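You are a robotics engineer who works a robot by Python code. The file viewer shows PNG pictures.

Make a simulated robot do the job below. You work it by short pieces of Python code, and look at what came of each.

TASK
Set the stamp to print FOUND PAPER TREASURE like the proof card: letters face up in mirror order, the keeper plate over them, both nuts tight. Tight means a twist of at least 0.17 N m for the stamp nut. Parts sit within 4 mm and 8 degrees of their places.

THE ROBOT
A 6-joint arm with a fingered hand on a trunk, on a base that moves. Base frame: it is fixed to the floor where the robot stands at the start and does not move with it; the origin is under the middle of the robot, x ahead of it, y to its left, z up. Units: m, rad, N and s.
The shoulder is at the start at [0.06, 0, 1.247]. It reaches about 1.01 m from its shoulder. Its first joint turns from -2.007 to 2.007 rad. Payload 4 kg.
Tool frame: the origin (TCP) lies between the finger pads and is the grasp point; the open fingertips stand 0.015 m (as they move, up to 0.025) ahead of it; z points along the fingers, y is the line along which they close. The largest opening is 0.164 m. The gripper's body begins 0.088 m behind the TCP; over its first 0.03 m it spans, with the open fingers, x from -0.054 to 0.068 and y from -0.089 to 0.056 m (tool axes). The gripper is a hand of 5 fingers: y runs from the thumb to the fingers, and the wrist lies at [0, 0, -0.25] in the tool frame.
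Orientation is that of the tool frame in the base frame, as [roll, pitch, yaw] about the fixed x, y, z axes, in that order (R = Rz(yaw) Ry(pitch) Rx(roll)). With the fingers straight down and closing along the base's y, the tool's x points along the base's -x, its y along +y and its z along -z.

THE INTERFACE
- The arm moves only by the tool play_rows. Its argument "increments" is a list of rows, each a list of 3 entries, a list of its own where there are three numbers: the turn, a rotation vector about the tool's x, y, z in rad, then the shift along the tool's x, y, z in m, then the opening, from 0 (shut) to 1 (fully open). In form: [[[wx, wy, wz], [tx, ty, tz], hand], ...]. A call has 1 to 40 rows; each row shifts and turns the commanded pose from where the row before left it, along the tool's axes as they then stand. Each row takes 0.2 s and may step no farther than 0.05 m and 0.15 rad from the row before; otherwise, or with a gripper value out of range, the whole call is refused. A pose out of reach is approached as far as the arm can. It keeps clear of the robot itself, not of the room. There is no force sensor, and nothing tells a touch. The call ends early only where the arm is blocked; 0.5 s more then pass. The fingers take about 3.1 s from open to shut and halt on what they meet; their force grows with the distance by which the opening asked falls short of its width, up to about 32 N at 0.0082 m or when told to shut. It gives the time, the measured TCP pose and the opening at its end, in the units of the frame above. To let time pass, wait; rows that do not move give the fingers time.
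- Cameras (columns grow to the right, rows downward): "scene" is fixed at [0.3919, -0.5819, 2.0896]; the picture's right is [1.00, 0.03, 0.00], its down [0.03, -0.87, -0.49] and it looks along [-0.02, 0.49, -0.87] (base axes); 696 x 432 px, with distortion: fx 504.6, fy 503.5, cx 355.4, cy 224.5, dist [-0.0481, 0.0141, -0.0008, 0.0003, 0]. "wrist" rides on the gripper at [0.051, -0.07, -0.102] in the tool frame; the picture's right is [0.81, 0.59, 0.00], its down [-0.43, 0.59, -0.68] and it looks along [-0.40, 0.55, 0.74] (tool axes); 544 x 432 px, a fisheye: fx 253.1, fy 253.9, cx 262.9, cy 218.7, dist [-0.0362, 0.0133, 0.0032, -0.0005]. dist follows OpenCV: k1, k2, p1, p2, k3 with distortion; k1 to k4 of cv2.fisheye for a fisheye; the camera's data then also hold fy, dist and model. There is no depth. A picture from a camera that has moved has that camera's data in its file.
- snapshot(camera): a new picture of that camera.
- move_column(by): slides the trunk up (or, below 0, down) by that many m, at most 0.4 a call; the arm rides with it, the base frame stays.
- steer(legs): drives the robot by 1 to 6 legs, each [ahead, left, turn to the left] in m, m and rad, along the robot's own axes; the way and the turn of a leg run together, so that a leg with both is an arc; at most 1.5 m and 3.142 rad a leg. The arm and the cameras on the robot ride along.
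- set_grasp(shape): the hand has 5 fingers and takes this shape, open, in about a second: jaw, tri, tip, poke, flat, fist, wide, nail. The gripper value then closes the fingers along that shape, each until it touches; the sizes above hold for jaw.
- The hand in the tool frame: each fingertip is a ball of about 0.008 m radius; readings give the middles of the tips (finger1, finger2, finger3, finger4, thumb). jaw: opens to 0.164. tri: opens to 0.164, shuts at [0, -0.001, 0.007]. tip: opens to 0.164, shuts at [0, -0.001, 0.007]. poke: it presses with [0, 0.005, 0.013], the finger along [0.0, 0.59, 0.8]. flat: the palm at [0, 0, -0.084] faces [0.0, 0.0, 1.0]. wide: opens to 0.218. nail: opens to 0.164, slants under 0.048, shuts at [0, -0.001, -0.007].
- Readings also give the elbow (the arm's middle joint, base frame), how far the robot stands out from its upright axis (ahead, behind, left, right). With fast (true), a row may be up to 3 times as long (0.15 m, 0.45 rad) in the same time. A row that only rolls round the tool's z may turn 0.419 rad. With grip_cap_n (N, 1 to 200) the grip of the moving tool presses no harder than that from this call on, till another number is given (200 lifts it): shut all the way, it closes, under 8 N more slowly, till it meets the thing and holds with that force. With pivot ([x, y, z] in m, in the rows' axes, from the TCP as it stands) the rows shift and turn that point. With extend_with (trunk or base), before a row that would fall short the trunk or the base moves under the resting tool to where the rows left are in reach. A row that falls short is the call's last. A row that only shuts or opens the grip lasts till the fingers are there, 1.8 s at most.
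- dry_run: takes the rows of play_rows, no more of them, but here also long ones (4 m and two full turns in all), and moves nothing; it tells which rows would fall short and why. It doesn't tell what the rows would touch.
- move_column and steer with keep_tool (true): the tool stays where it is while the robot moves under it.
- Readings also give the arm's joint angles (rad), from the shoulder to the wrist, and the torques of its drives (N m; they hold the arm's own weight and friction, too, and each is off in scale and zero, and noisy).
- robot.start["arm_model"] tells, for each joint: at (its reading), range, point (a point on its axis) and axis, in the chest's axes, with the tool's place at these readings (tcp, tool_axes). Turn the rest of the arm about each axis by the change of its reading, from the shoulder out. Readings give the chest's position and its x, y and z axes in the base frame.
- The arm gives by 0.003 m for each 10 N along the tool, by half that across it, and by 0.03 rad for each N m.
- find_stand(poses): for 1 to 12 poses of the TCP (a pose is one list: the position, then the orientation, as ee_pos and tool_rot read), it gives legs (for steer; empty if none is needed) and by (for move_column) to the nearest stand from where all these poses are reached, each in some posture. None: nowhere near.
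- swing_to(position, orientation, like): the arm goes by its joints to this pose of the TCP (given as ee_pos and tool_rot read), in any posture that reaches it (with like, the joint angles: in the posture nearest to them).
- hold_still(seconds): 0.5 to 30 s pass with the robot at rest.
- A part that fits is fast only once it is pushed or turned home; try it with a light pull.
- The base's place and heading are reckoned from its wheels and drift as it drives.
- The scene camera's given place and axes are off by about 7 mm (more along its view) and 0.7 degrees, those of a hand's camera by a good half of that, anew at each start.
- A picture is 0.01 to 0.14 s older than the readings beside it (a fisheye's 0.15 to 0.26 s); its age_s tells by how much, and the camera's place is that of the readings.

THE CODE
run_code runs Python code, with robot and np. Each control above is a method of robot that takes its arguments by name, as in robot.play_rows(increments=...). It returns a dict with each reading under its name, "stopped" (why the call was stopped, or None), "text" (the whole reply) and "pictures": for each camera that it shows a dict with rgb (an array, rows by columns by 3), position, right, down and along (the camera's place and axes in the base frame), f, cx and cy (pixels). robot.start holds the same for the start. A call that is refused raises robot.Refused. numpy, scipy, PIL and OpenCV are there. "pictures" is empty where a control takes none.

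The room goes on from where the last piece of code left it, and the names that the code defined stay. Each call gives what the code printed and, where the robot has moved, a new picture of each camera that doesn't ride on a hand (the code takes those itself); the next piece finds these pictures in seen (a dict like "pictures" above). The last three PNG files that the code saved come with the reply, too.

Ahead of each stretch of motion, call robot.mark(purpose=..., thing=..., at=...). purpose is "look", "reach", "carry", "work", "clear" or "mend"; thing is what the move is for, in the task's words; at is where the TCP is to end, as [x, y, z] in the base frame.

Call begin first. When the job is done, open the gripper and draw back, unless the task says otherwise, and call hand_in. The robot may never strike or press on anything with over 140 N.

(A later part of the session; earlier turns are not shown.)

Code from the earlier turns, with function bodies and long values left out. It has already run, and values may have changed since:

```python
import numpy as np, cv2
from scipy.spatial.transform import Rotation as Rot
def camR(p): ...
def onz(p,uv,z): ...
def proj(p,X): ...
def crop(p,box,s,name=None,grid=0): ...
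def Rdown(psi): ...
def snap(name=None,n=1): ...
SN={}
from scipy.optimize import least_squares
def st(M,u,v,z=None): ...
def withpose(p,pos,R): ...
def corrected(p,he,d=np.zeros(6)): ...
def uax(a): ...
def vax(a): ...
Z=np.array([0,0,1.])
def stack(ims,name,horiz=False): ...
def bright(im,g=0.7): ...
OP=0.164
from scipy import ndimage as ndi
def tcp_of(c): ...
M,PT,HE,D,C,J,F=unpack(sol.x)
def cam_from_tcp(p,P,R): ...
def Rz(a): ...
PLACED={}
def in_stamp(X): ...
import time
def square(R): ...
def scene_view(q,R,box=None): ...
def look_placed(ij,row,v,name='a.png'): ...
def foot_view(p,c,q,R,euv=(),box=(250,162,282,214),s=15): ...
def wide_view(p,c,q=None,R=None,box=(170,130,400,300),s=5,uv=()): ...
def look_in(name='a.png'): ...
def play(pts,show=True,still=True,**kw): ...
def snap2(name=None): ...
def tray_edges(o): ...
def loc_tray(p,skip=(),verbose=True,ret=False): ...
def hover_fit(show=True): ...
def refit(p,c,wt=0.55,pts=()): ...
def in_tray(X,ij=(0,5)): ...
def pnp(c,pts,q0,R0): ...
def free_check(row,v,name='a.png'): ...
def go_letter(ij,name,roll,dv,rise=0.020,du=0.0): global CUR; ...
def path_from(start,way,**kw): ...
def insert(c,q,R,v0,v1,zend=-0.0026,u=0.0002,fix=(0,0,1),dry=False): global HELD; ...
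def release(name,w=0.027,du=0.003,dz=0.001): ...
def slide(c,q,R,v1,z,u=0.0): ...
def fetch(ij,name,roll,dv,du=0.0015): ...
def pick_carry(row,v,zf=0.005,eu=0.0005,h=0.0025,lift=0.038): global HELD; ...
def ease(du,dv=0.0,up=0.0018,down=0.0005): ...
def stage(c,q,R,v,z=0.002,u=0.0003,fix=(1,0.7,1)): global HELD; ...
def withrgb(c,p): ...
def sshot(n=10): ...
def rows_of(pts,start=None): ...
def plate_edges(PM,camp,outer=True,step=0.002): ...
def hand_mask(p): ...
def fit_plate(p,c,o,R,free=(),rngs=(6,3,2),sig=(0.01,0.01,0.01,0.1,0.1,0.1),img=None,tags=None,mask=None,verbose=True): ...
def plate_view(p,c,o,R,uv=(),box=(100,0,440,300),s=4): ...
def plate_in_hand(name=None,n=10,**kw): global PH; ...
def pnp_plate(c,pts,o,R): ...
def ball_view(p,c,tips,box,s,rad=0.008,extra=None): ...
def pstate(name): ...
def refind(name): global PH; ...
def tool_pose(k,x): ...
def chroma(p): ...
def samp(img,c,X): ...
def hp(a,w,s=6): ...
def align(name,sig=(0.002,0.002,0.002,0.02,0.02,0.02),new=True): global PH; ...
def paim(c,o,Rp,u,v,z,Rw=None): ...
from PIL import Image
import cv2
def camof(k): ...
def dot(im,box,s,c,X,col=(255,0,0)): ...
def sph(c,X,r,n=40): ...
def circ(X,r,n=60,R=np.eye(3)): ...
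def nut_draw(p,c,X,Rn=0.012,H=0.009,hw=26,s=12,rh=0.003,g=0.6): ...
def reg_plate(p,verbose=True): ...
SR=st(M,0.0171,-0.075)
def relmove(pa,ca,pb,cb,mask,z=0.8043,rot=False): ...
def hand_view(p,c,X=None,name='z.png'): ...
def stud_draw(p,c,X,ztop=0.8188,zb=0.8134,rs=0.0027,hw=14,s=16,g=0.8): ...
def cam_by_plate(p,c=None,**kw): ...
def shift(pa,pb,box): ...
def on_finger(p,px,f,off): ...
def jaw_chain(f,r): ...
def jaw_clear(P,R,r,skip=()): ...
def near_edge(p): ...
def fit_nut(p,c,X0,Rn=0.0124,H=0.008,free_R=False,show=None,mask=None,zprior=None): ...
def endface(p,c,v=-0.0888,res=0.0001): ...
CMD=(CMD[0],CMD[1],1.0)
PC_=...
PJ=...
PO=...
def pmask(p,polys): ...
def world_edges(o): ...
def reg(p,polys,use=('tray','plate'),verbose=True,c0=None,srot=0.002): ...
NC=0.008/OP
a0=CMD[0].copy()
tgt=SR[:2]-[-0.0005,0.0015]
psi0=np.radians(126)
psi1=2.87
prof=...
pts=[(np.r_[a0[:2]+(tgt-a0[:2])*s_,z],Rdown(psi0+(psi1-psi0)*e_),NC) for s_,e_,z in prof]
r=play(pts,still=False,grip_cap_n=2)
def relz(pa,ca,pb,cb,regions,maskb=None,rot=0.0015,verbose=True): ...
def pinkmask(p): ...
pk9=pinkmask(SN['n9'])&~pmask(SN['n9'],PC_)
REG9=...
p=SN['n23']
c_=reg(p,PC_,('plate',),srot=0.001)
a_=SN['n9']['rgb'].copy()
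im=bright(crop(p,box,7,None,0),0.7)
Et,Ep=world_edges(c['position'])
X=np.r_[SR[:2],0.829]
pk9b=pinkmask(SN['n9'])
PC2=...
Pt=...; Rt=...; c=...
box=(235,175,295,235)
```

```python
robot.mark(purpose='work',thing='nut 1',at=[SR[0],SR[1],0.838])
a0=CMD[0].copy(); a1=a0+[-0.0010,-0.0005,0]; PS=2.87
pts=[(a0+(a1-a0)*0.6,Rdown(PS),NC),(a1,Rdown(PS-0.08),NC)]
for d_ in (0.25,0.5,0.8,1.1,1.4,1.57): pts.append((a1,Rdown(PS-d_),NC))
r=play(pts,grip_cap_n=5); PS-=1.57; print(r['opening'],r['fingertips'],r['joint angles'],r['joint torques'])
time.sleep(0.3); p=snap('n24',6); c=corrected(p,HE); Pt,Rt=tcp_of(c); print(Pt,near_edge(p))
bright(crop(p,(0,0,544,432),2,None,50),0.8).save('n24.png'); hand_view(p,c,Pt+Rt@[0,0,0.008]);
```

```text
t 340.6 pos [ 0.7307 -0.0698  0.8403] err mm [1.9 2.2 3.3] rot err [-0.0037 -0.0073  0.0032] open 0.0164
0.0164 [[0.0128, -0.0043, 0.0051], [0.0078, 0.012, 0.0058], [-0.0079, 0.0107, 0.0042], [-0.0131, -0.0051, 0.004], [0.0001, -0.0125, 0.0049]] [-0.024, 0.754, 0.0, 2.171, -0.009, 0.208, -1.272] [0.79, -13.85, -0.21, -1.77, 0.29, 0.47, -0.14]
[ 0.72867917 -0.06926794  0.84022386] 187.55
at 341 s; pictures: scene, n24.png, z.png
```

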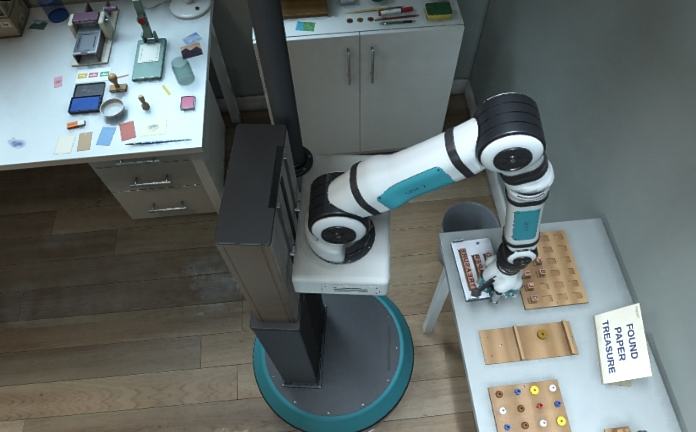

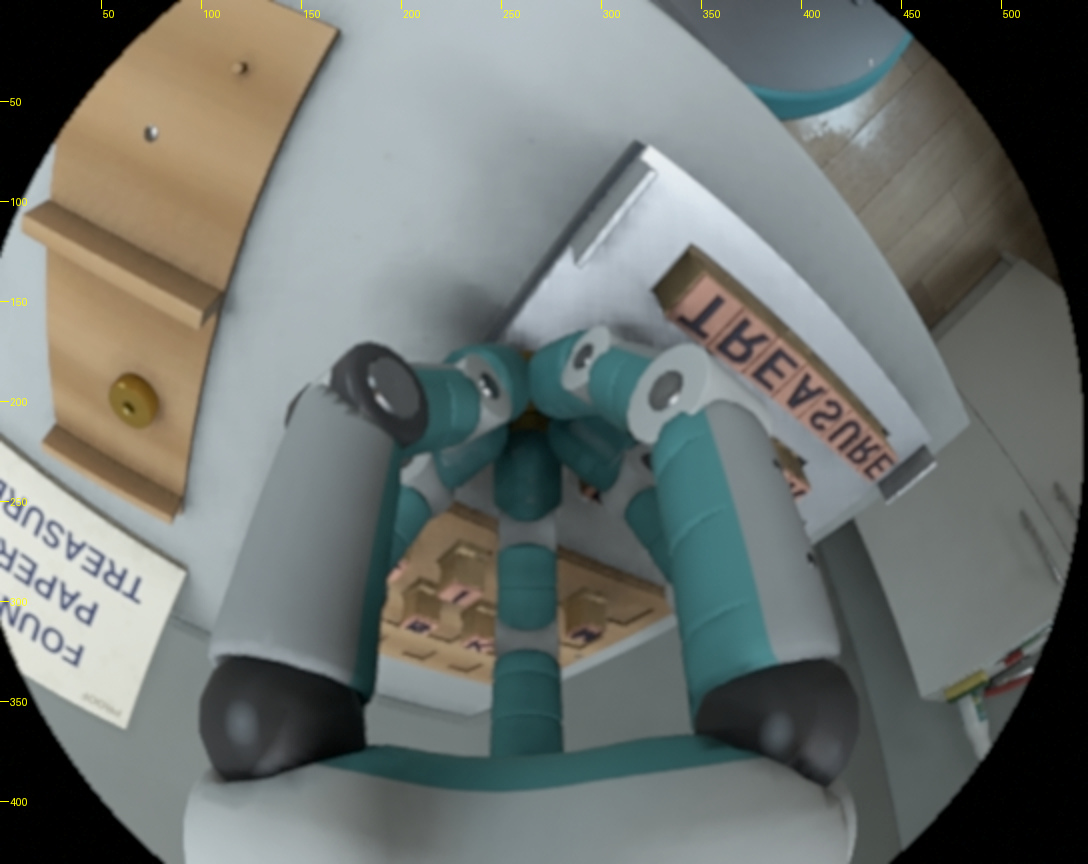

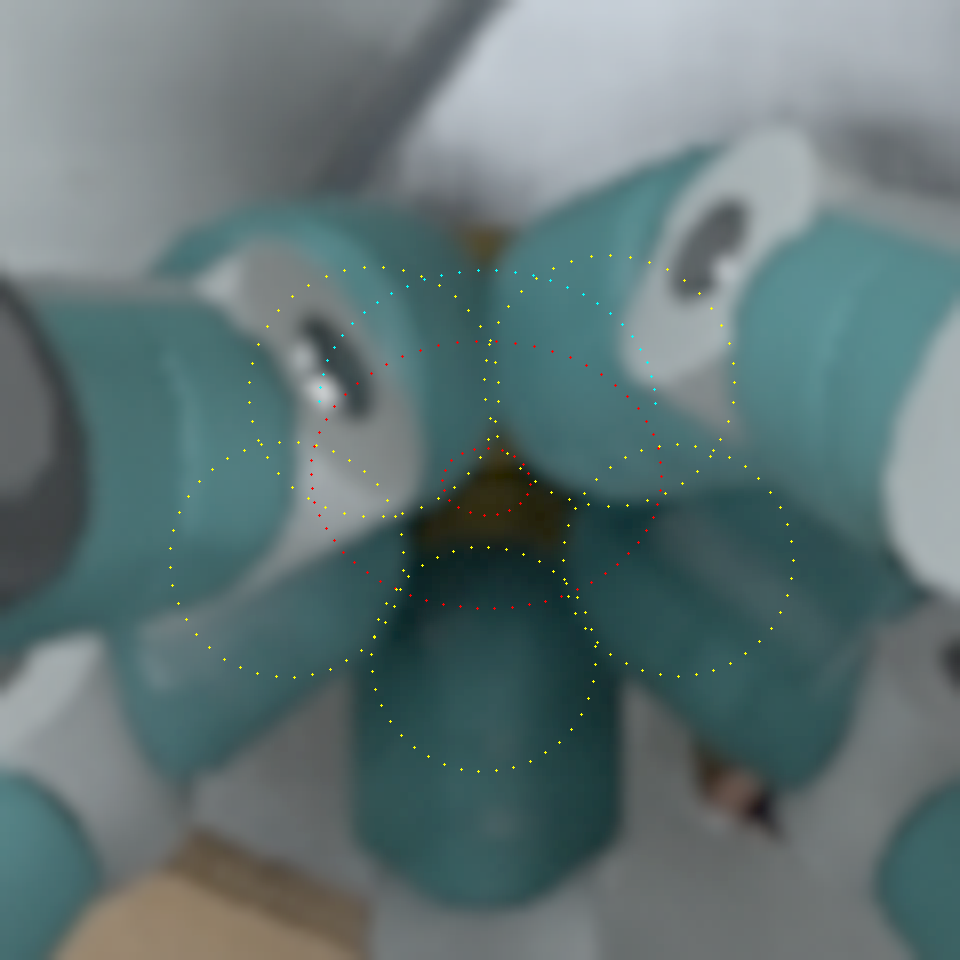

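```python
p=SN['n24']; c=reg(p,PC_,('plate',),srot=0.0015); C['n24']=c; Pt,Rt=tcp_of(c); print(Pt,'tcp - stud',((Pt-SR)*1e3).round(2))
box=(225,150,305,230); ims=[]
for zt in (0.8265,0.8285):
    im=bright(crop(p,box,8,None,0),0.55); X=np.r_[SR[:2],zt]; dot(im,box,8,c,circ(X,0.0118),(255,0,0)); dot(im,box,8,c,circ(X,0.0035,20),(255,0,0)); B_=circ(X-0.008*Z,0.0122); dot(im,box,8,c,B_[((B_-X)[:,:2]@(c['position']-X)[:2])>0],(0,255,255)); ims.append(im)
stack(ims,'z.png',True)
box=(230,50,480,270); im=bright(crop(p,box,4,None,0),0.8); Et,Ep=world_edges(c['position']); dot(im,box,4,c,Ep[0]); im.save('y.png')
```

```text
reg 91 [ 3.2 -1.7 -1.2  0.  -0.2 50.4] med 0.41 {30: (39, 0.65), 32: (12, 0.03), 33: (19, 0.02)}
[ 0.72894772 -0.06752907  0.83901888] tcp - stud [-0.35  2.52 28.73]
at 341 s; pictures: z.png, y.png
```

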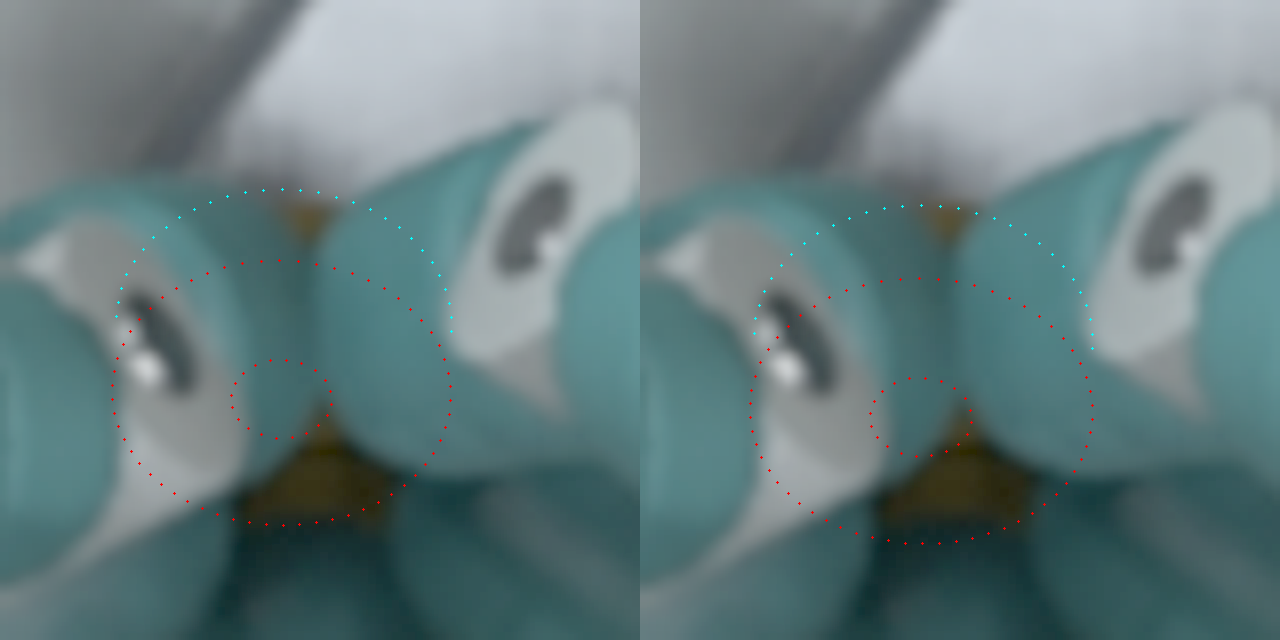

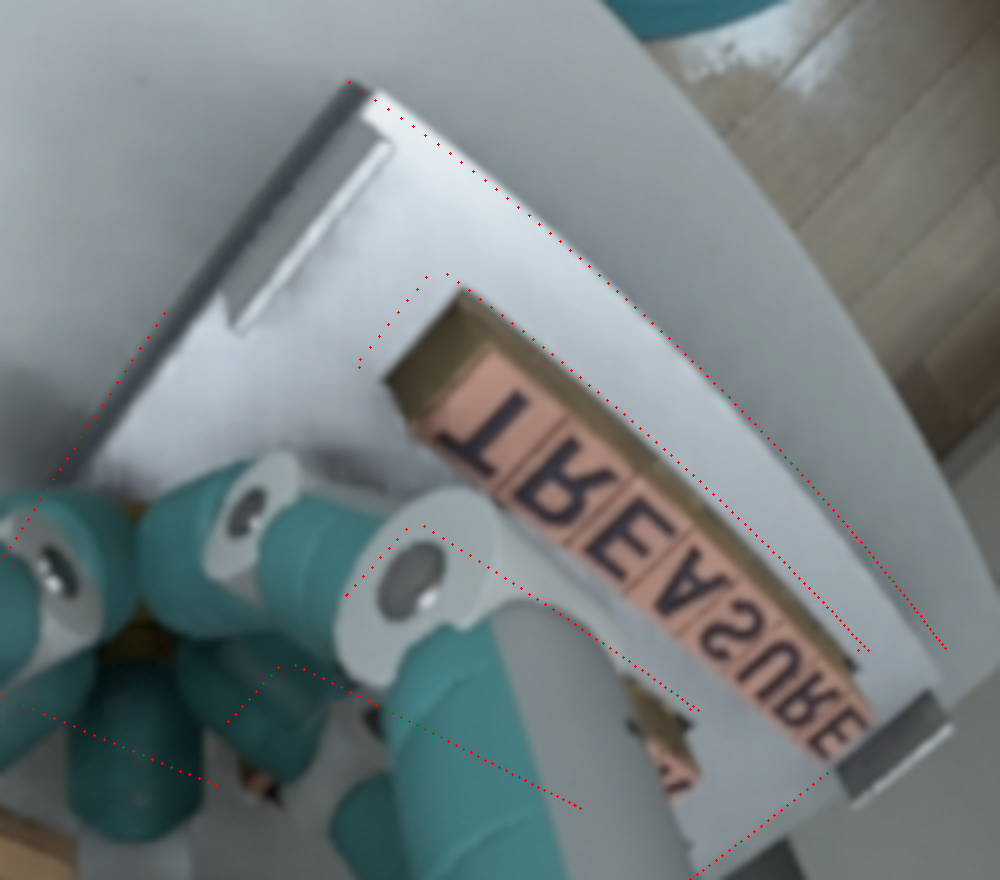

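```python
def mosaic(views,res=0.0003):
    us=np.arange(-0.050,0.050,res); vs=np.arange(-0.070,0.070,res); U_,V_=np.meshgrid(us,vs,indexing='ij')
    X=st(M,0,0,0.8284)+U_.reshape(-1,1)*uax(M['sa'])+V_.reshape(-1,1)*vax(M['sa']); m=np.zeros(len(X),bool)
    for (row,k),v in PLACED.items(): m|=(np.abs(U_.ravel()-(1-row)*M['sp'])<0.0066)&(np.abs(V_.ravel()-v)<0.0066)
    return X[m][::3],views
def lnorm(p,sg):
    l=np.log(ndi.gaussian_filter(p['rgb'].astype(np.float32)[...,0],sg)+8); return l
LX,_=mosaic(None)
def samp_(img,c,X): uv=proj(c,X); return ndi.map_coordinates(img,[uv[:,1],uv[:,0]],order=1,mode='nearest')
LID=np.array([np.argmin([np.hypot(q[0]-(1-row)*M['sp'],q[1]-v) for (row,k),v in PLACED.items()]) for q in map(in_stamp,LX)])
def by_letter(I,ids):
    o=np.zeros_like(I)
    for k in np.unique(ids): m=ids==k; o[m]=(I[m]-I[m].mean())/(I[m].std()+1e-3)
    return o
def reg_letters(p,polys,c0=None,rot=0.002,verbose=True):
    c0=corrected(p,HE) if c0 is None else c0; mask=pmask(p,polys); d=np.zeros(6)
    cam=lambda d:withpose(c0,c0['position']+d[:3],Rot.from_rotvec(d[3:]).as_matrix()@camR(c0))
    for sg in (2.0,0.7):
        uv=proj(cam(d),LX); ok=(uv[:,0]>3)&(uv[:,0]<540)&(uv[:,1]>3)&(uv[:,1]<428); ok[ok]&=~mask[uv[ok,1].round().astype(int),uv[ok,0].round().astype(int)]
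        ok&=np.bincount(LID[ok],minlength=18)[LID]>150
        X,ids=LX[ok],LID[ok]; I0=by_letter(samp_(lnorm(SN['n0'],sg),C['n0'],X),ids); gb=lnorm(p,sg)
        f=lambda d:np.r_[(by_letter(samp_(gb,cam(d),X),ids)-I0)*0.5,d/np.array([.003,.003,.001]+[rot]*3)]
        s_=least_squares(f,d,x_scale=1e-3,jac=lambda d:np.array([(f(d+e*1e-4)-f(d-e*1e-4))/2e-4 for e in np.eye(6)]).T); d=s_.x
    if verbose: print('letters',len(np.unique(ids)),(d*1e3).round(2),'rms',round(float(np.sqrt(np.mean(s_.fun[:-6]**2))*2),2))
    return cam(d)
c=reg_letters(p,PC2); C['n24']=c; Pt,Rt=tcp_of(c); print(Pt,'tcp - stud',((Pt-SR)*1e3).round(2))
for k,po in (('n23',PC2),('n9',PC2),('n17',PO),('p14',PO)):
    c_=reg_letters(SN[k],po); C[k+'L']=c_; print(k,((tcp_of(c_)[0]-SR)*1e3).round(2))
def nut_on(p,c,S_,zs,box=(225,150,305,230),name='z.png',s=8):
    ims=[]
    for zt in zs:
        im=bright(crop(p,box,s,None,0),0.55); X=np.r_[S_[:2],zt]; dot(im,box,s,c,circ(X,0.0118),(255,0,0)); dot(im,box,s,c,circ(X,0.0035,20),(255,0,0)); B_=circ(X-0.008*Z,0.0122); dot(im,box,s,c,B_[((B_-X)[:,:2]@(c['position']-X)[:2])>0],(0,255,255)); ims.append(im)
    stack(ims,name,True)
nut_on(p,c,SR,(0.8265,0.8285))
box=(230,50,480,270); im=bright(crop(p,box,4,None,0),0.8); Et,Ep=world_edges(c['position']); dot(im,box,4,c,Ep[0]); im.save('y.png')
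```

```text
letters 9 [-2.37 -4.85 -0.11  0.28 -0.99 13.04] rms 0.96
[ 0.72567011 -0.07317628  0.84019576] tcp - stud [-3.62 -3.13 29.91]
letters 7 [-0.36  0.41  2.11 -0.09 -0.81  0.81] rms 0.63
n23 [ 0.66  2.06 30.4 ]
letters 4 [ 0.98 -1.36  0.2  -0.48 -0.57  0.25] rms 0.56
n9 [-0.87 -0.76 60.72]
letters 12 [ 0.43 -1.51 -0.44  0.95  1.98  3.61] rms 0.76
n17 [-20.11 -69.72  52.93]
letters 17 [-0.64  1.15 -0.43 -1.38  1.74  3.64] rms 0.27
p14 [-24.25  72.77  14.27]
at 341 s; pictures: z.png, y.png
```

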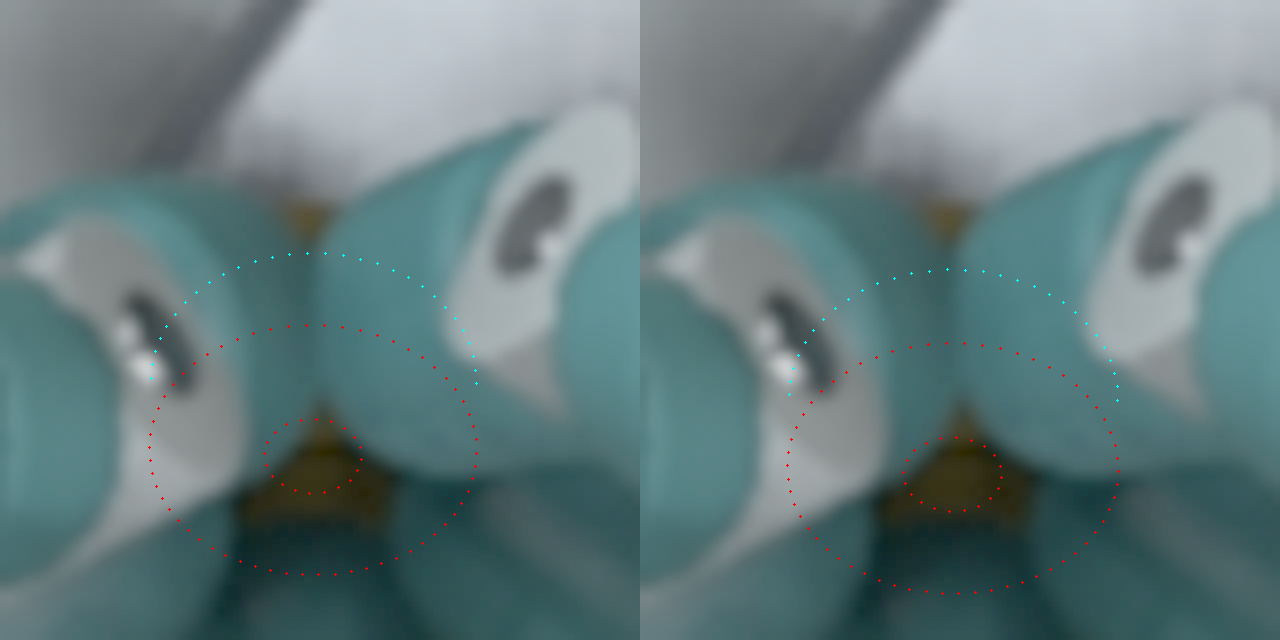

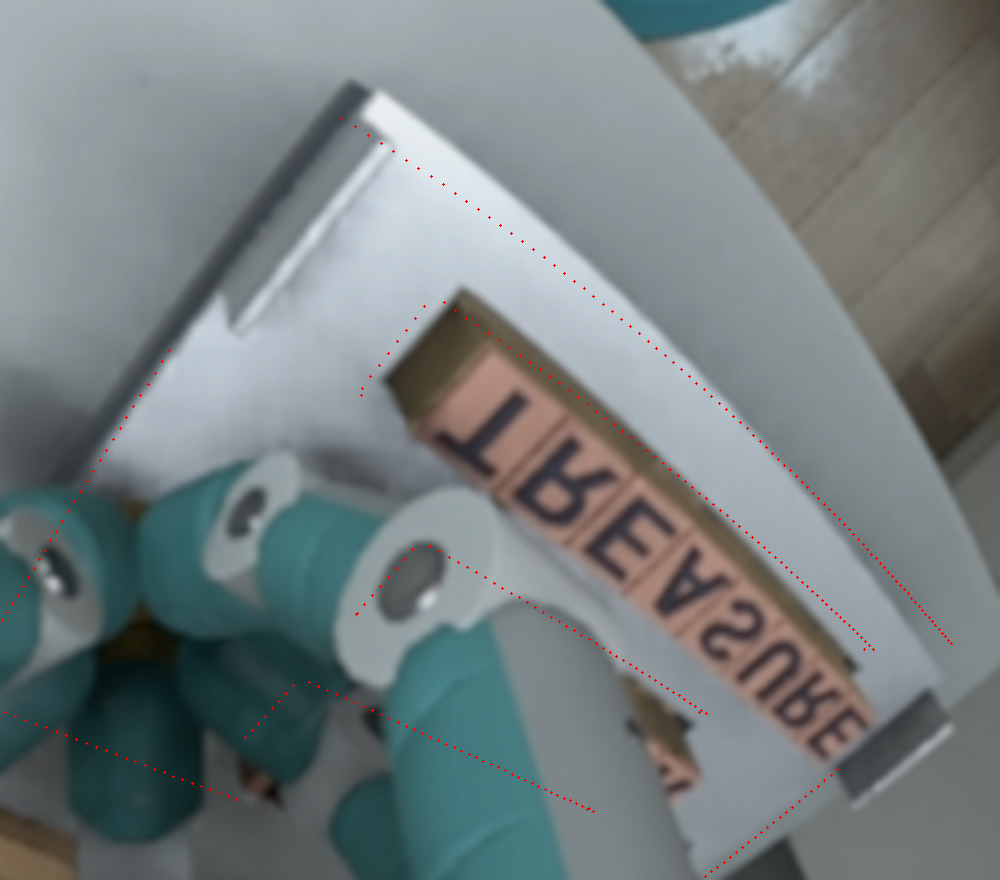

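```python
q=robot.snapshot(camera='wrist')['pictures']['wrist']; print(q.get('age_s'),np.abs(q['rgb'].astype(float)-SN['n24']['rgb']).mean())
p=snap('n25',6); c0=corrected(p,HE)
best=None
for dpsi in (0,0.03,0.06,0.09,0.12):
    P_,R_=tcp_of(c0); cc_=cam_from_tcp(P_,Rz(dpsi)@R_) if False else withpose(c0,P_+Rz(dpsi)@(c0['position']-P_),Rz(dpsi)@camR(c0))
    print(dpsi,end=' '); c_=reg_letters(p,PC2,c0=cc_); print('    ',((tcp_of(c_)[0]-SR)*1e3).round(2))
```

```text
0.208 6.254319001906318
0 letters 9 [-2.42 -4.86 -0.08  0.13 -0.72 12.86] rms 0.96
     [-3.69 -3.16 29.91]
0.03 letters 9 [ 1.37 -3.14  0.66 -3.48 -2.68 33.3 ] rms 0.54
     [-0.96 -0.44 30.57]
0.06 letters 9 [ 1.26 -1.2   0.15 -0.95 -1.5  14.36] rms 0.43
     [-0.08  0.44 30.12]
0.09 letters 9 [ 0.87  0.71 -0.36  1.49  0.22 -6.36] rms 0.4
     [ 0.63  1.22 29.65]
0.12 letters 9 [  0.44   2.56  -0.89   4.07   1.6  -26.33] rms 0.46
     [ 1.35  2.05 29.2 ]
at 341 s; pictures: none, as the robot has not moved
```

```python
def turned(c0,dpsi):
    P_,R_=tcp_of(c0); return withpose(c0,P_+Rz(dpsi)@(c0['position']-P_),Rz(dpsi)@camR(c0))
c=reg_letters(p,PC2,c0=turned(c0,0.081)); C['n25']=c; print(((tcp_of(c)[0]-SR)*1e3).round(2))
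nut_on(p,c,SR,(0.8265,0.8285))
box=(230,50,480,270); im=bright(crop(p,box,4,None,0),0.8); Et,Ep=world_edges(c['position']); dot(im,box,4,c,Ep[0]); im.save('y.png')
```

```text
letters 9 [ 1.    0.14 -0.27  1.03 -0.33 -0.08] rms 0.4
[ 0.42  1.02 29.75]
at 341 s; pictures: z.png, y.png
```

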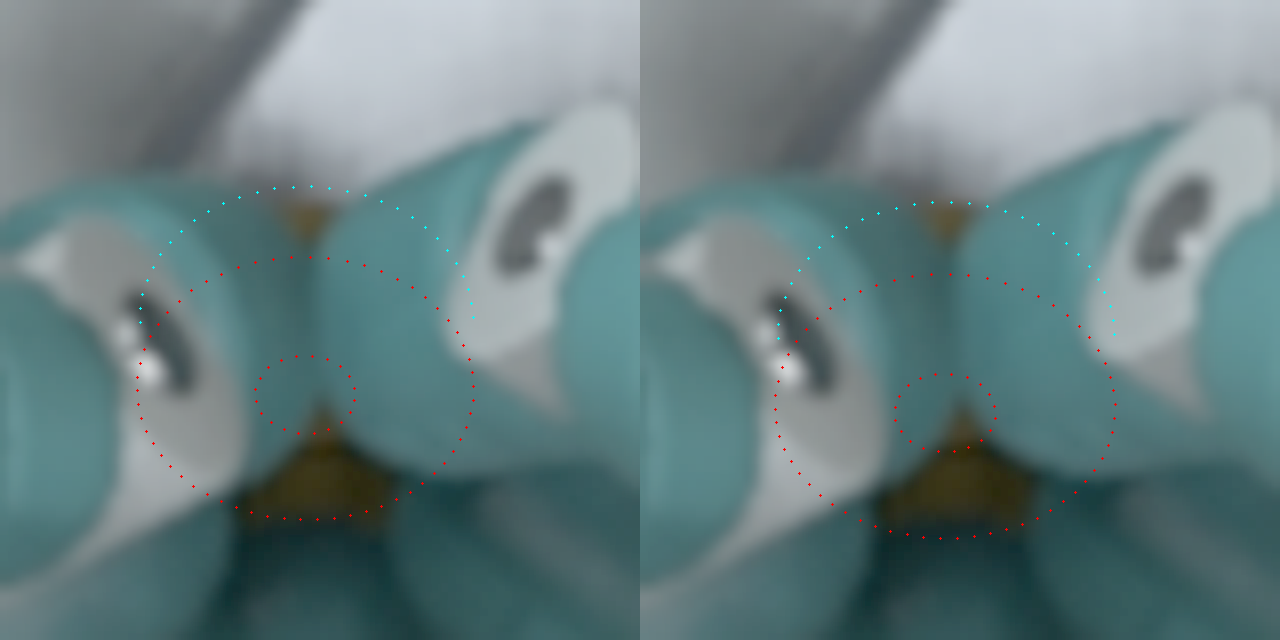

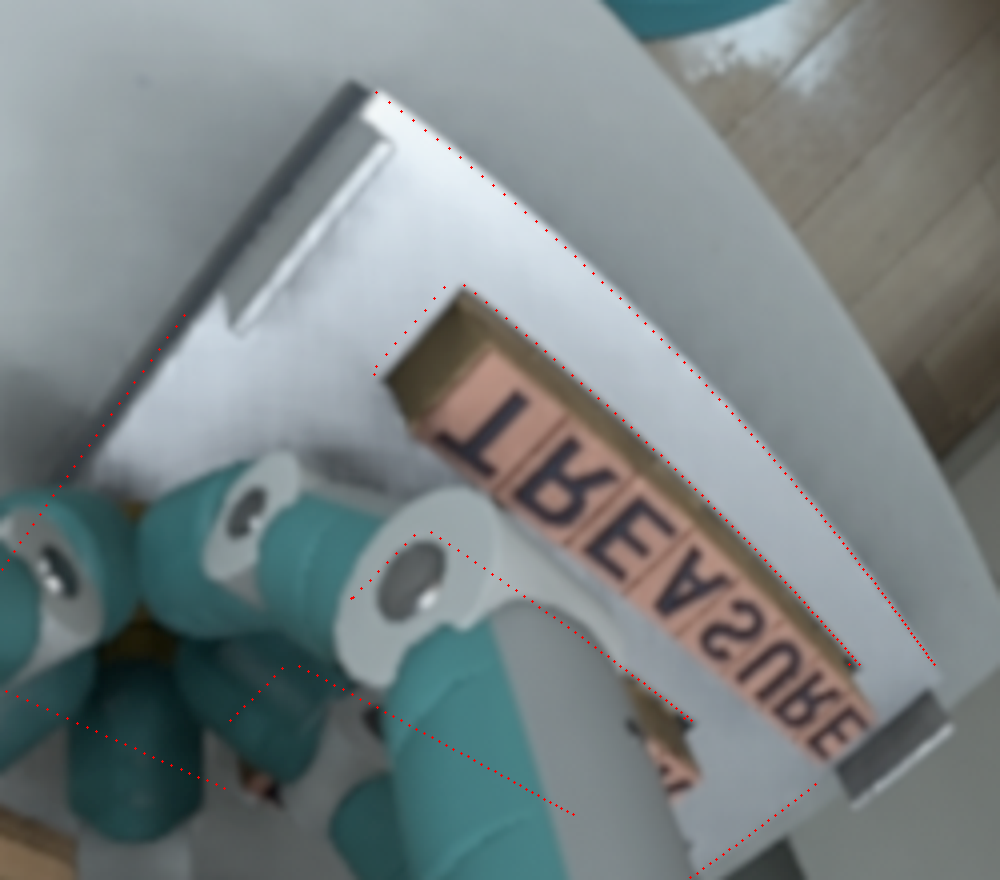

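```python
def roll_prof(total,vmax=0.41):
    n=2
    while True:
        i=np.arange(n)+0.5; v=np.minimum(np.minimum(i/1.5,(n-i)/1.5),1.0); v=v/v.sum()*abs(total)
        if v.max()<=vmax: return np.cumsum(v)*np.sign(total)
        n+=1
a1=CMD[0].copy()
pts=[(a1,Rdown(PS+d_),NC) for d_ in roll_prof(-4.17)]; pts+=[pts[-1]]
r=play(pts); PS-=4.17; print(r['opening'],r['fingertips'],r['joint angles'],r['joint torques'])
time.sleep(0.3); p=snap('n26',6); c=reg_letters(p,PC2); C['n26']=c; print(((tcp_of(c)[0]-SR)*1e3).round(2))
bright(crop(p,(0,0,544,432),2,None,50),0.8).save('n26.png'); nut_on(p,c,SR,(0.8245,0.8285))
```

```text
t 343.4 pos [ 0.7302 -0.0705  0.8391] err mm [1.4 1.5 2.1] rot err [ 0.001  -0.0035  0.0012] open 0.0174
0.0174 [[0.0139, -0.0048, 0.0051], [0.0091, 0.011, 0.0046], [-0.0067, 0.0108, 0.0054], [-0.0137, -0.0037, 0.0045], [0.0003, -0.0131, 0.0053]] [-0.021, 0.756, 0.0, 2.169, 0.012, 0.211, 2.878] [1.34, -15.94, 0.18, -3.59, 0.26, 0.06, -0.22]
letters 5 [ 0.39 -1.3  -0.51  0.72 -0.09  2.4 ] rms 0.68
[ 1.    0.09 29.04]
at 343 s; pictures: scene, n26.png, z.png
```

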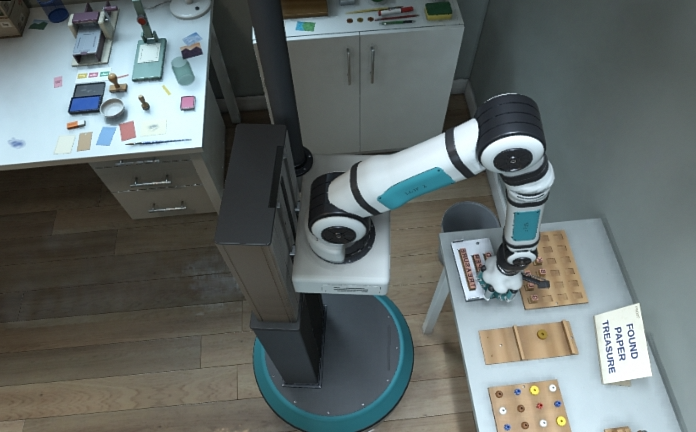

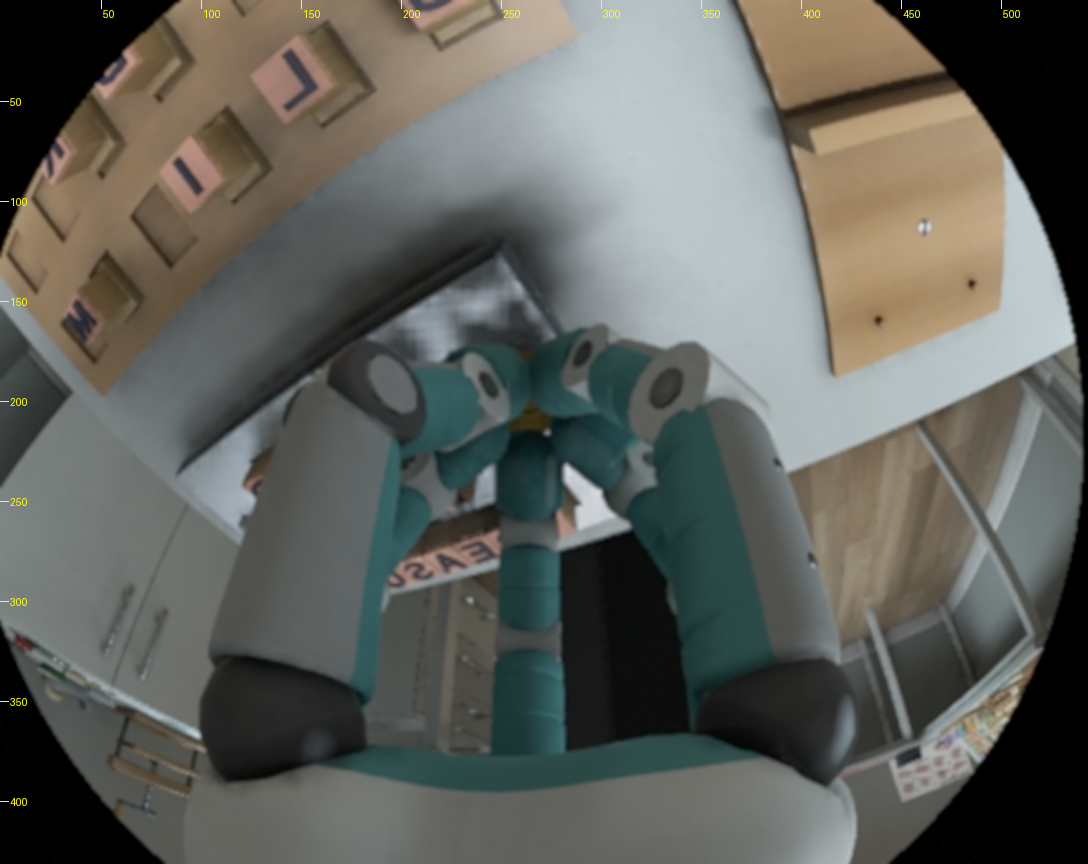

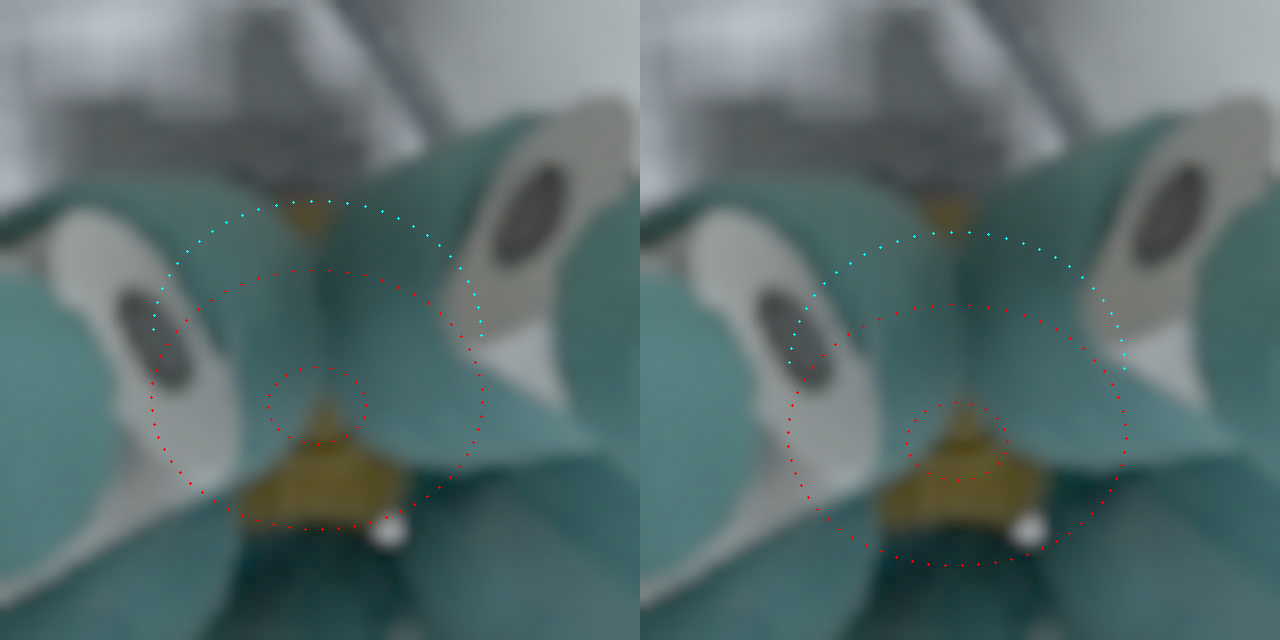

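```python
NO=0.030/OP; a1=CMD[0].copy()
print(min(jaw_clear(np.r_[SR[:2],0.8375],Rdown(np.radians(d_)),0.0245,skip=['stamp']) for d_ in range(0,72,4)))
pts=[(a1,Rdown(PS),NO)]+[(a1,Rdown(PS+d_),NO) for d_ in roll_prof(5.74)]; pts+=[pts[-1]]
r=play(pts); PS+=5.74; print(r['opening'],r['fingertips'],r['joint angles'],r['joint torques'])
time.sleep(0.3); p=snap('n27',6); c=reg_letters(p,PC2); C['n27']=c; print(((tcp_of(c)[0]-SR)*1e3).round(2))
c_=relz(SN['n9'],C['n9L'],p,corrected(p,HE),REG9+[(pk9b,0.8284)],pmask(p,PJ)); print(((tcp_of(c_)[0]-SR)*1e3).round(2))
bright(crop(p,(0,0,544,432),2,None,50),0.8).save('n27.png'); nut_on(p,c,SR,(0.8245,0.8265))
```

```text
(2.1, 'f2', 'L00')
t 348.0 pos [ 0.7291 -0.0693  0.8379] err mm [0.3 2.7 0.9] rot err [ 0.0047 -0.0019 -0.0006] open 0.0295
0.0295 [[0.0215, -0.0069, 0.0075], [0.013, 0.0183, 0.0065], [-0.0132, 0.0183, 0.007], [-0.0221, -0.0067, 0.007], [-0.0004, -0.0235, 0.0057]] [-0.024, 0.761, 0.0, 2.168, 0.021, 0.209, -2.866] [1.2, -17.15, -0.3, -3.66, 0.2, -0.08, -0.05]
letters 8 [ 0.39 -0.91 -0.33  1.28 -1.98  3.57] rms 0.6
[-0.41  1.77 26.93]
relz [ 1.07 -1.03 -0.12  0.65  0.48  5.67] {0: (221, 0.34), 1: (1136, 0.21), 2: (828, 0.32), 3: (512, 0.29), 4: (979, 0.22), 5: (1774, 0.22)}
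[-0.12  1.46 27.23]
at 348 s; pictures: scene, n27.png, z.png
```

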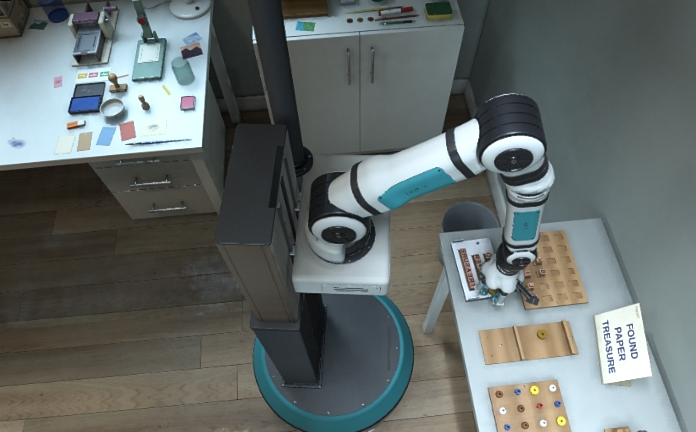

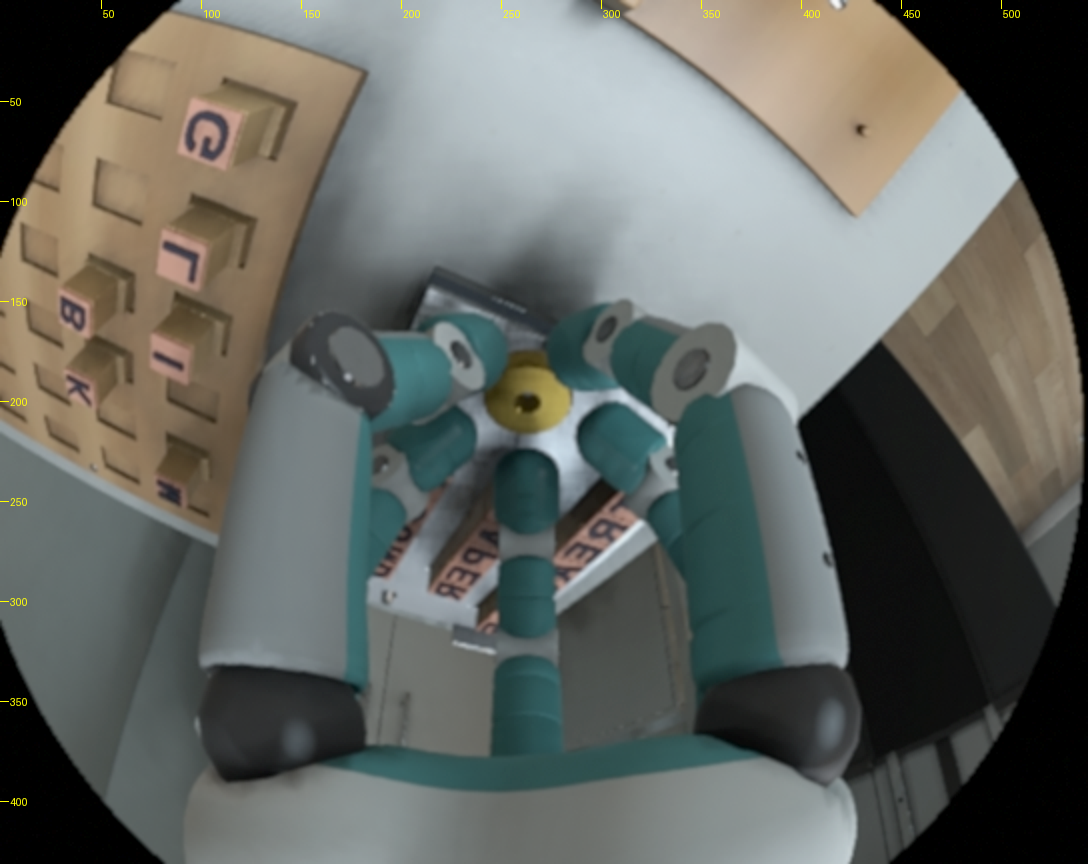

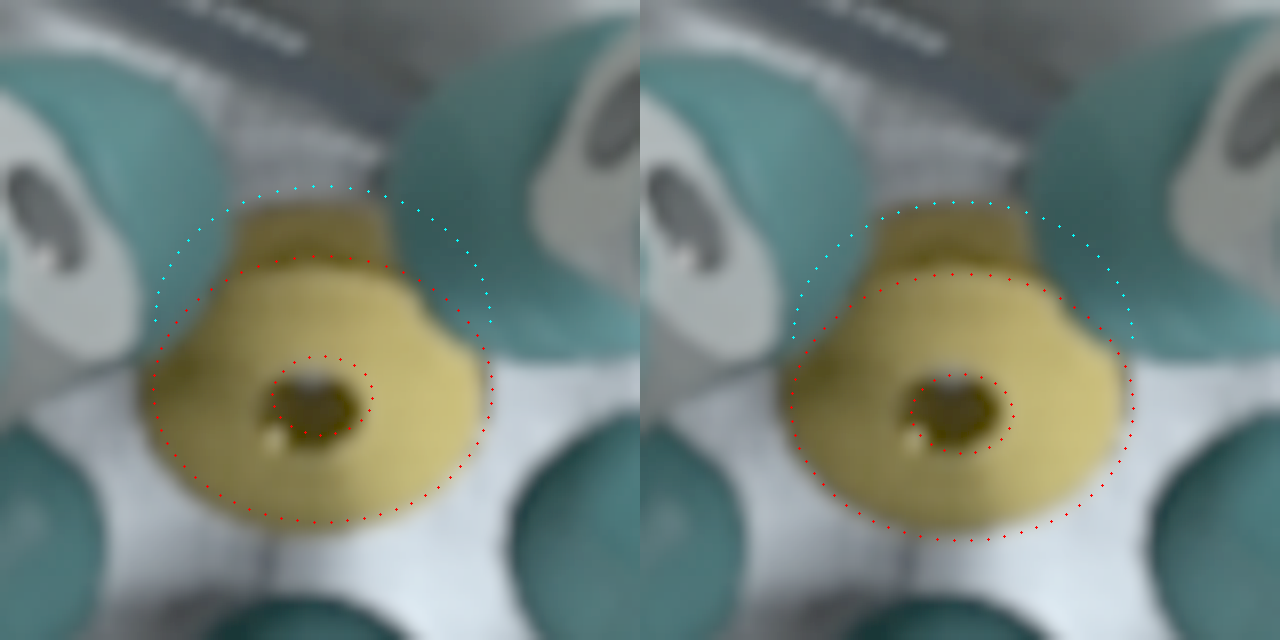

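```python
def stroke(z0,z1,total,cap,vmax=0.41,xy=None,pre=1,post=1):
    global PS
    xy=CMD[0][:2].copy() if xy is None else xy
    pr=roll_prof(-total,vmax)
    pts=[(np.r_[xy,z0],Rdown(PS),NC)]*pre+[(np.r_[xy,z0+(z1-z0)*d_/pr[-1]],Rdown(PS+d_),NC) for d_ in pr]; pts+=[pts[-1]]*post
    r=play(pts,still=False,grip_cap_n=cap,fast=True); PS-=total; print(r['opening'],r['fingertips'],r['joint angles'],r['joint torques']); return r
robot.mark(purpose='work',thing='nut 1',at=[SR[0],SR[1],0.836])
r=stroke(0.8355,0.8330,5.74,5,xy=CMD[0][:2]+[0.0006,-0.0009],pre=2,post=2)
time.sleep(0.3); p=snap('n28',6); c=reg_letters(p,PC2); C['n28']=c; print(((tcp_of(c)[0]-SR)*1e3).round(2))
nut_on(p,c,SR,(0.8205,0.8225))
```

```text
t 352.1 pos [ 0.7299 -0.0704  0.8382] err mm [0.5 2.5 5.2] rot err [ 0.0018 -0.0064 -0.0048] open 0.0177
0.0177 [[0.013, -0.0049, 0.0051], [0.0092, 0.0117, 0.0042], [-0.0083, 0.0112, 0.0045], [-0.013, -0.0049, 0.005], [-0.0009, -0.0133, 0.0032]] [-0.021, 0.761, 0.0, 2.166, 0.007, 0.208, 2.885] [2.73, -12.54, 0.13, -2.39, -0.04, -0.13, -0.19]
letters 5 [ 0.11 -0.55 -0.49  1.15 -0.55  3.27] rms 0.71
[ 0.77 -0.03 27.51]
at 352 s; pictures: scene, z.png
```

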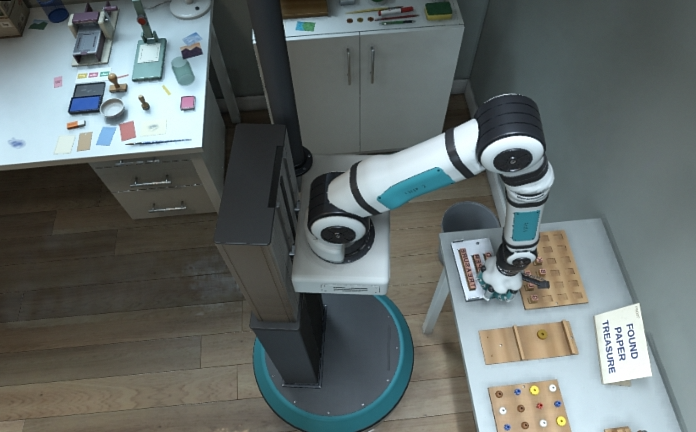

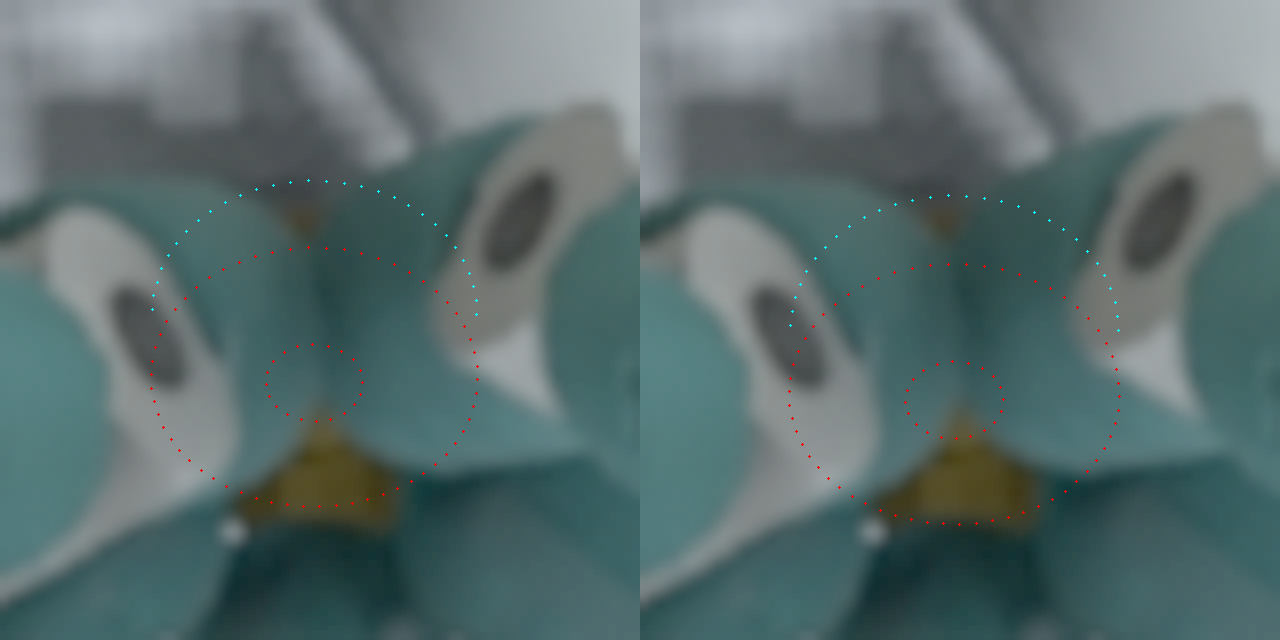

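```python
def back(z,total,pre=1,post=2):
    global PS
    xy=CMD[0][:2].copy(); pr=roll_prof(total,0.44)
    pts=[(np.r_[xy,z],Rdown(PS),NO)]*pre+[(np.r_[xy,z],Rdown(PS+d_),NO) for d_ in pr]; pts+=[pts[-1]]*post
    r=play(pts,still=False,fast=True); PS+=total; print(r['opening'],r['joint angles'],r['joint torques']); return r
def nut_z(p,c,S_,z0):
    """height of the nut's top if it is on the axis S_: from the top face's far edge and the hole"""
    x,n_,e_=fit_nut(p,c,np.r_[S_[:2],z0],Rn=0.0121,zprior=1e-6)
    w=x[:3]-c['position']; h=w[:2]/np.linalg.norm(w[:2]); s_=((S_[:2]-c['position'][:2])@h)/(w[:2]@h); X=c['position']+s_*w
    return round(float(X[2]),5),((X[:2]-S_[:2])*1e3).round(2),n_
r=back(0.837,5.74)
time.sleep(0.3); p=snap('n29',6)
def reg27(p):
    return relz(SN['n9'],C['n9L'],p,corrected(p,HE),REG9+[(pk9b,0.8284)],pmask(p,PJ))
for k in ('n27','n29'):
    c=reg27(SN[k]); C[k]=c; print(k,((tcp_of(c)[0]-SR)*1e3).round(2),nut_z(SN[k],c,SR,0.826))
box=(225,160,305,230)
Image.fromarray(np.hstack([np.array(bright(crop(SN[k],box,8,None,0),0.7)) for k in ('n27','n29')])).save('z.png')
```

```text
t 356.0 pos [ 0.7299 -0.0705  0.8372] err mm [0.5 2.4 0.2] rot err [ 0.0007 -0.005  -0.0006] open 0.0298
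0.0298 [-0.021, 0.763, 0.0, 2.168, 0.005, 0.202, -2.857] [1.63, -17.31, -0.1, -3.85, 0.09, -0.06, -0.1]
relz [ 1.07 -1.03 -0.12  0.65  0.48  5.67] {0: (221, 0.34), 1: (1136, 0.21), 2: (828, 0.32), 3: (512, 0.29), 4: (979, 0.22), 5: (1774, 0.22)}
n27 [-0.12  1.46 27.23] (0.8245, array([0.48, 0.38]), 48)
relz [ 1.66 -1.26 -0.65  2.55  6.   -4.04] {0: (87, 0.5), 1: (1136, 0.21), 2: (854, 0.31), 3: (575, 0.31), 4: (991, 0.21), 5: (1791, 0.24)}
n29 [ 0.57 -0.7  26.87] (0.8232, array([0.47, 0.37]), 44)
at 356 s; pictures: scene, z.png
```

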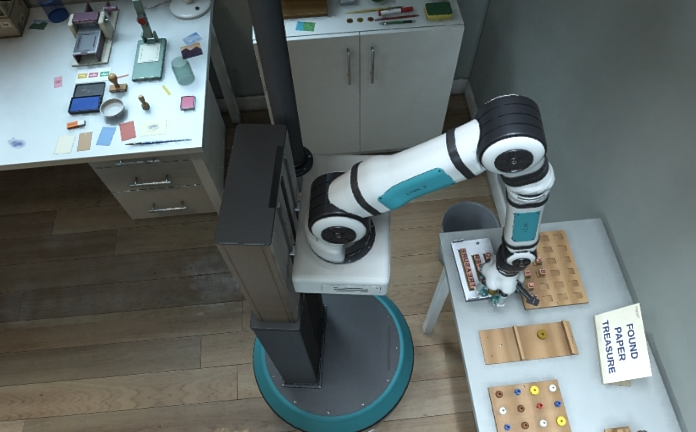

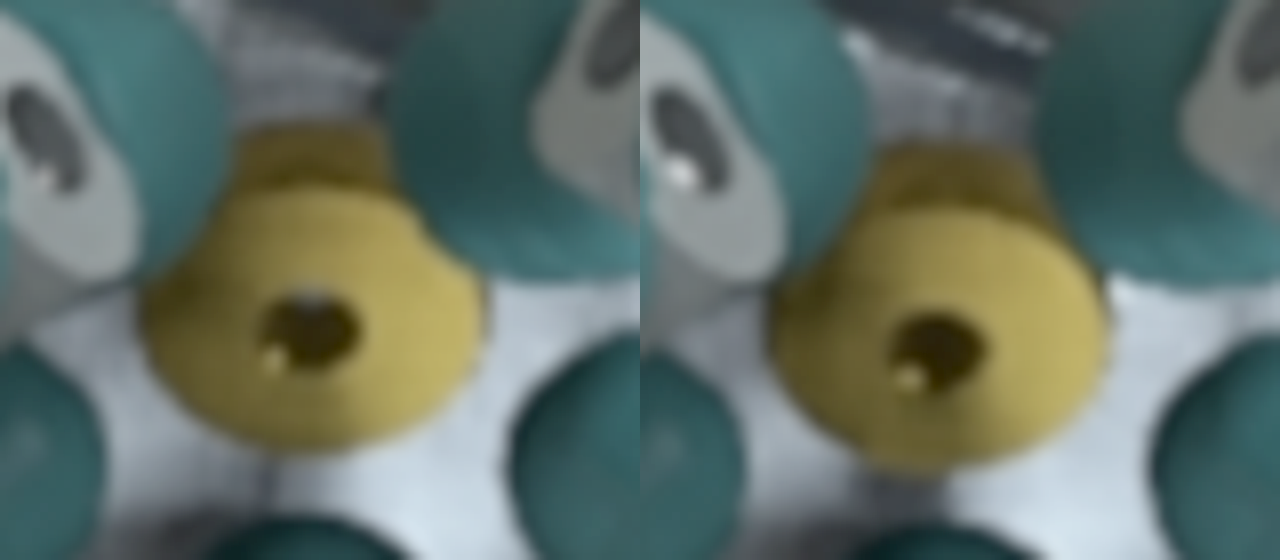

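```python
r=stroke(0.8335,0.8322,5.74,5,vmax=0.44,xy=CMD[0][:2]+[0,0.0004],pre=2,post=0)
r=back(0.8365,5.74)
time.sleep(0.3); p=snap('n30',6); c=reg27(p); C['n30']=c; print(((tcp_of(c)[0]-SR)*1e3).round(2),nut_z(p,c,SR,0.823))
Image.fromarray(np.hstack([np.array(bright(crop(SN[k],box,8,None,0),0.7)) for k in ('n29','n30')])).save('z.png')
```

```text
t 359.9 pos [ 0.7297 -0.0704  0.8344] err mm [0.3 2.1 2.2] rot err [ 0.0022 -0.0042 -0.0048] open 0.0168
0.0168 [[0.0158, -0.0048, 0.0069], [0.0105, 0.0139, 0.007], [-0.0096, 0.014, 0.0061], [-0.0161, -0.0057, 0.0062], [0.0005, -0.017, 0.0064]] [-0.023, 0.773, 0.0, 2.161, 0.005, 0.204, 2.89] [1.68, -15.22, -0.04, -2.81, 0.04, 0.55, -0.16]
t 363.8 pos [ 0.7298 -0.0696  0.8375] err mm [0.4 2.9 1. ] rot err [-0.0024 -0.001  -0.0006] open 0.0308
0.0308 [-0.023, 0.763, 0.0, 2.164, 0.002, 0.211, -2.847] [1.32, -16.9, 0.28, -3.77, 0.27, -0.08, -0.13]
relz [ 1.86 -1.49 -0.    0.92  0.6   4.01] {0: (96, 0.47), 1: (1136, 0.21), 2: (859, 0.31), 3: (592, 0.28), 4: (993, 0.23), 5: (1789, 0.23)}
[ 1.22  0.08 26.9 ] (0.82302, array([0.51, 0.41]), 56)
at 364 s; pictures: scene, z.png
```

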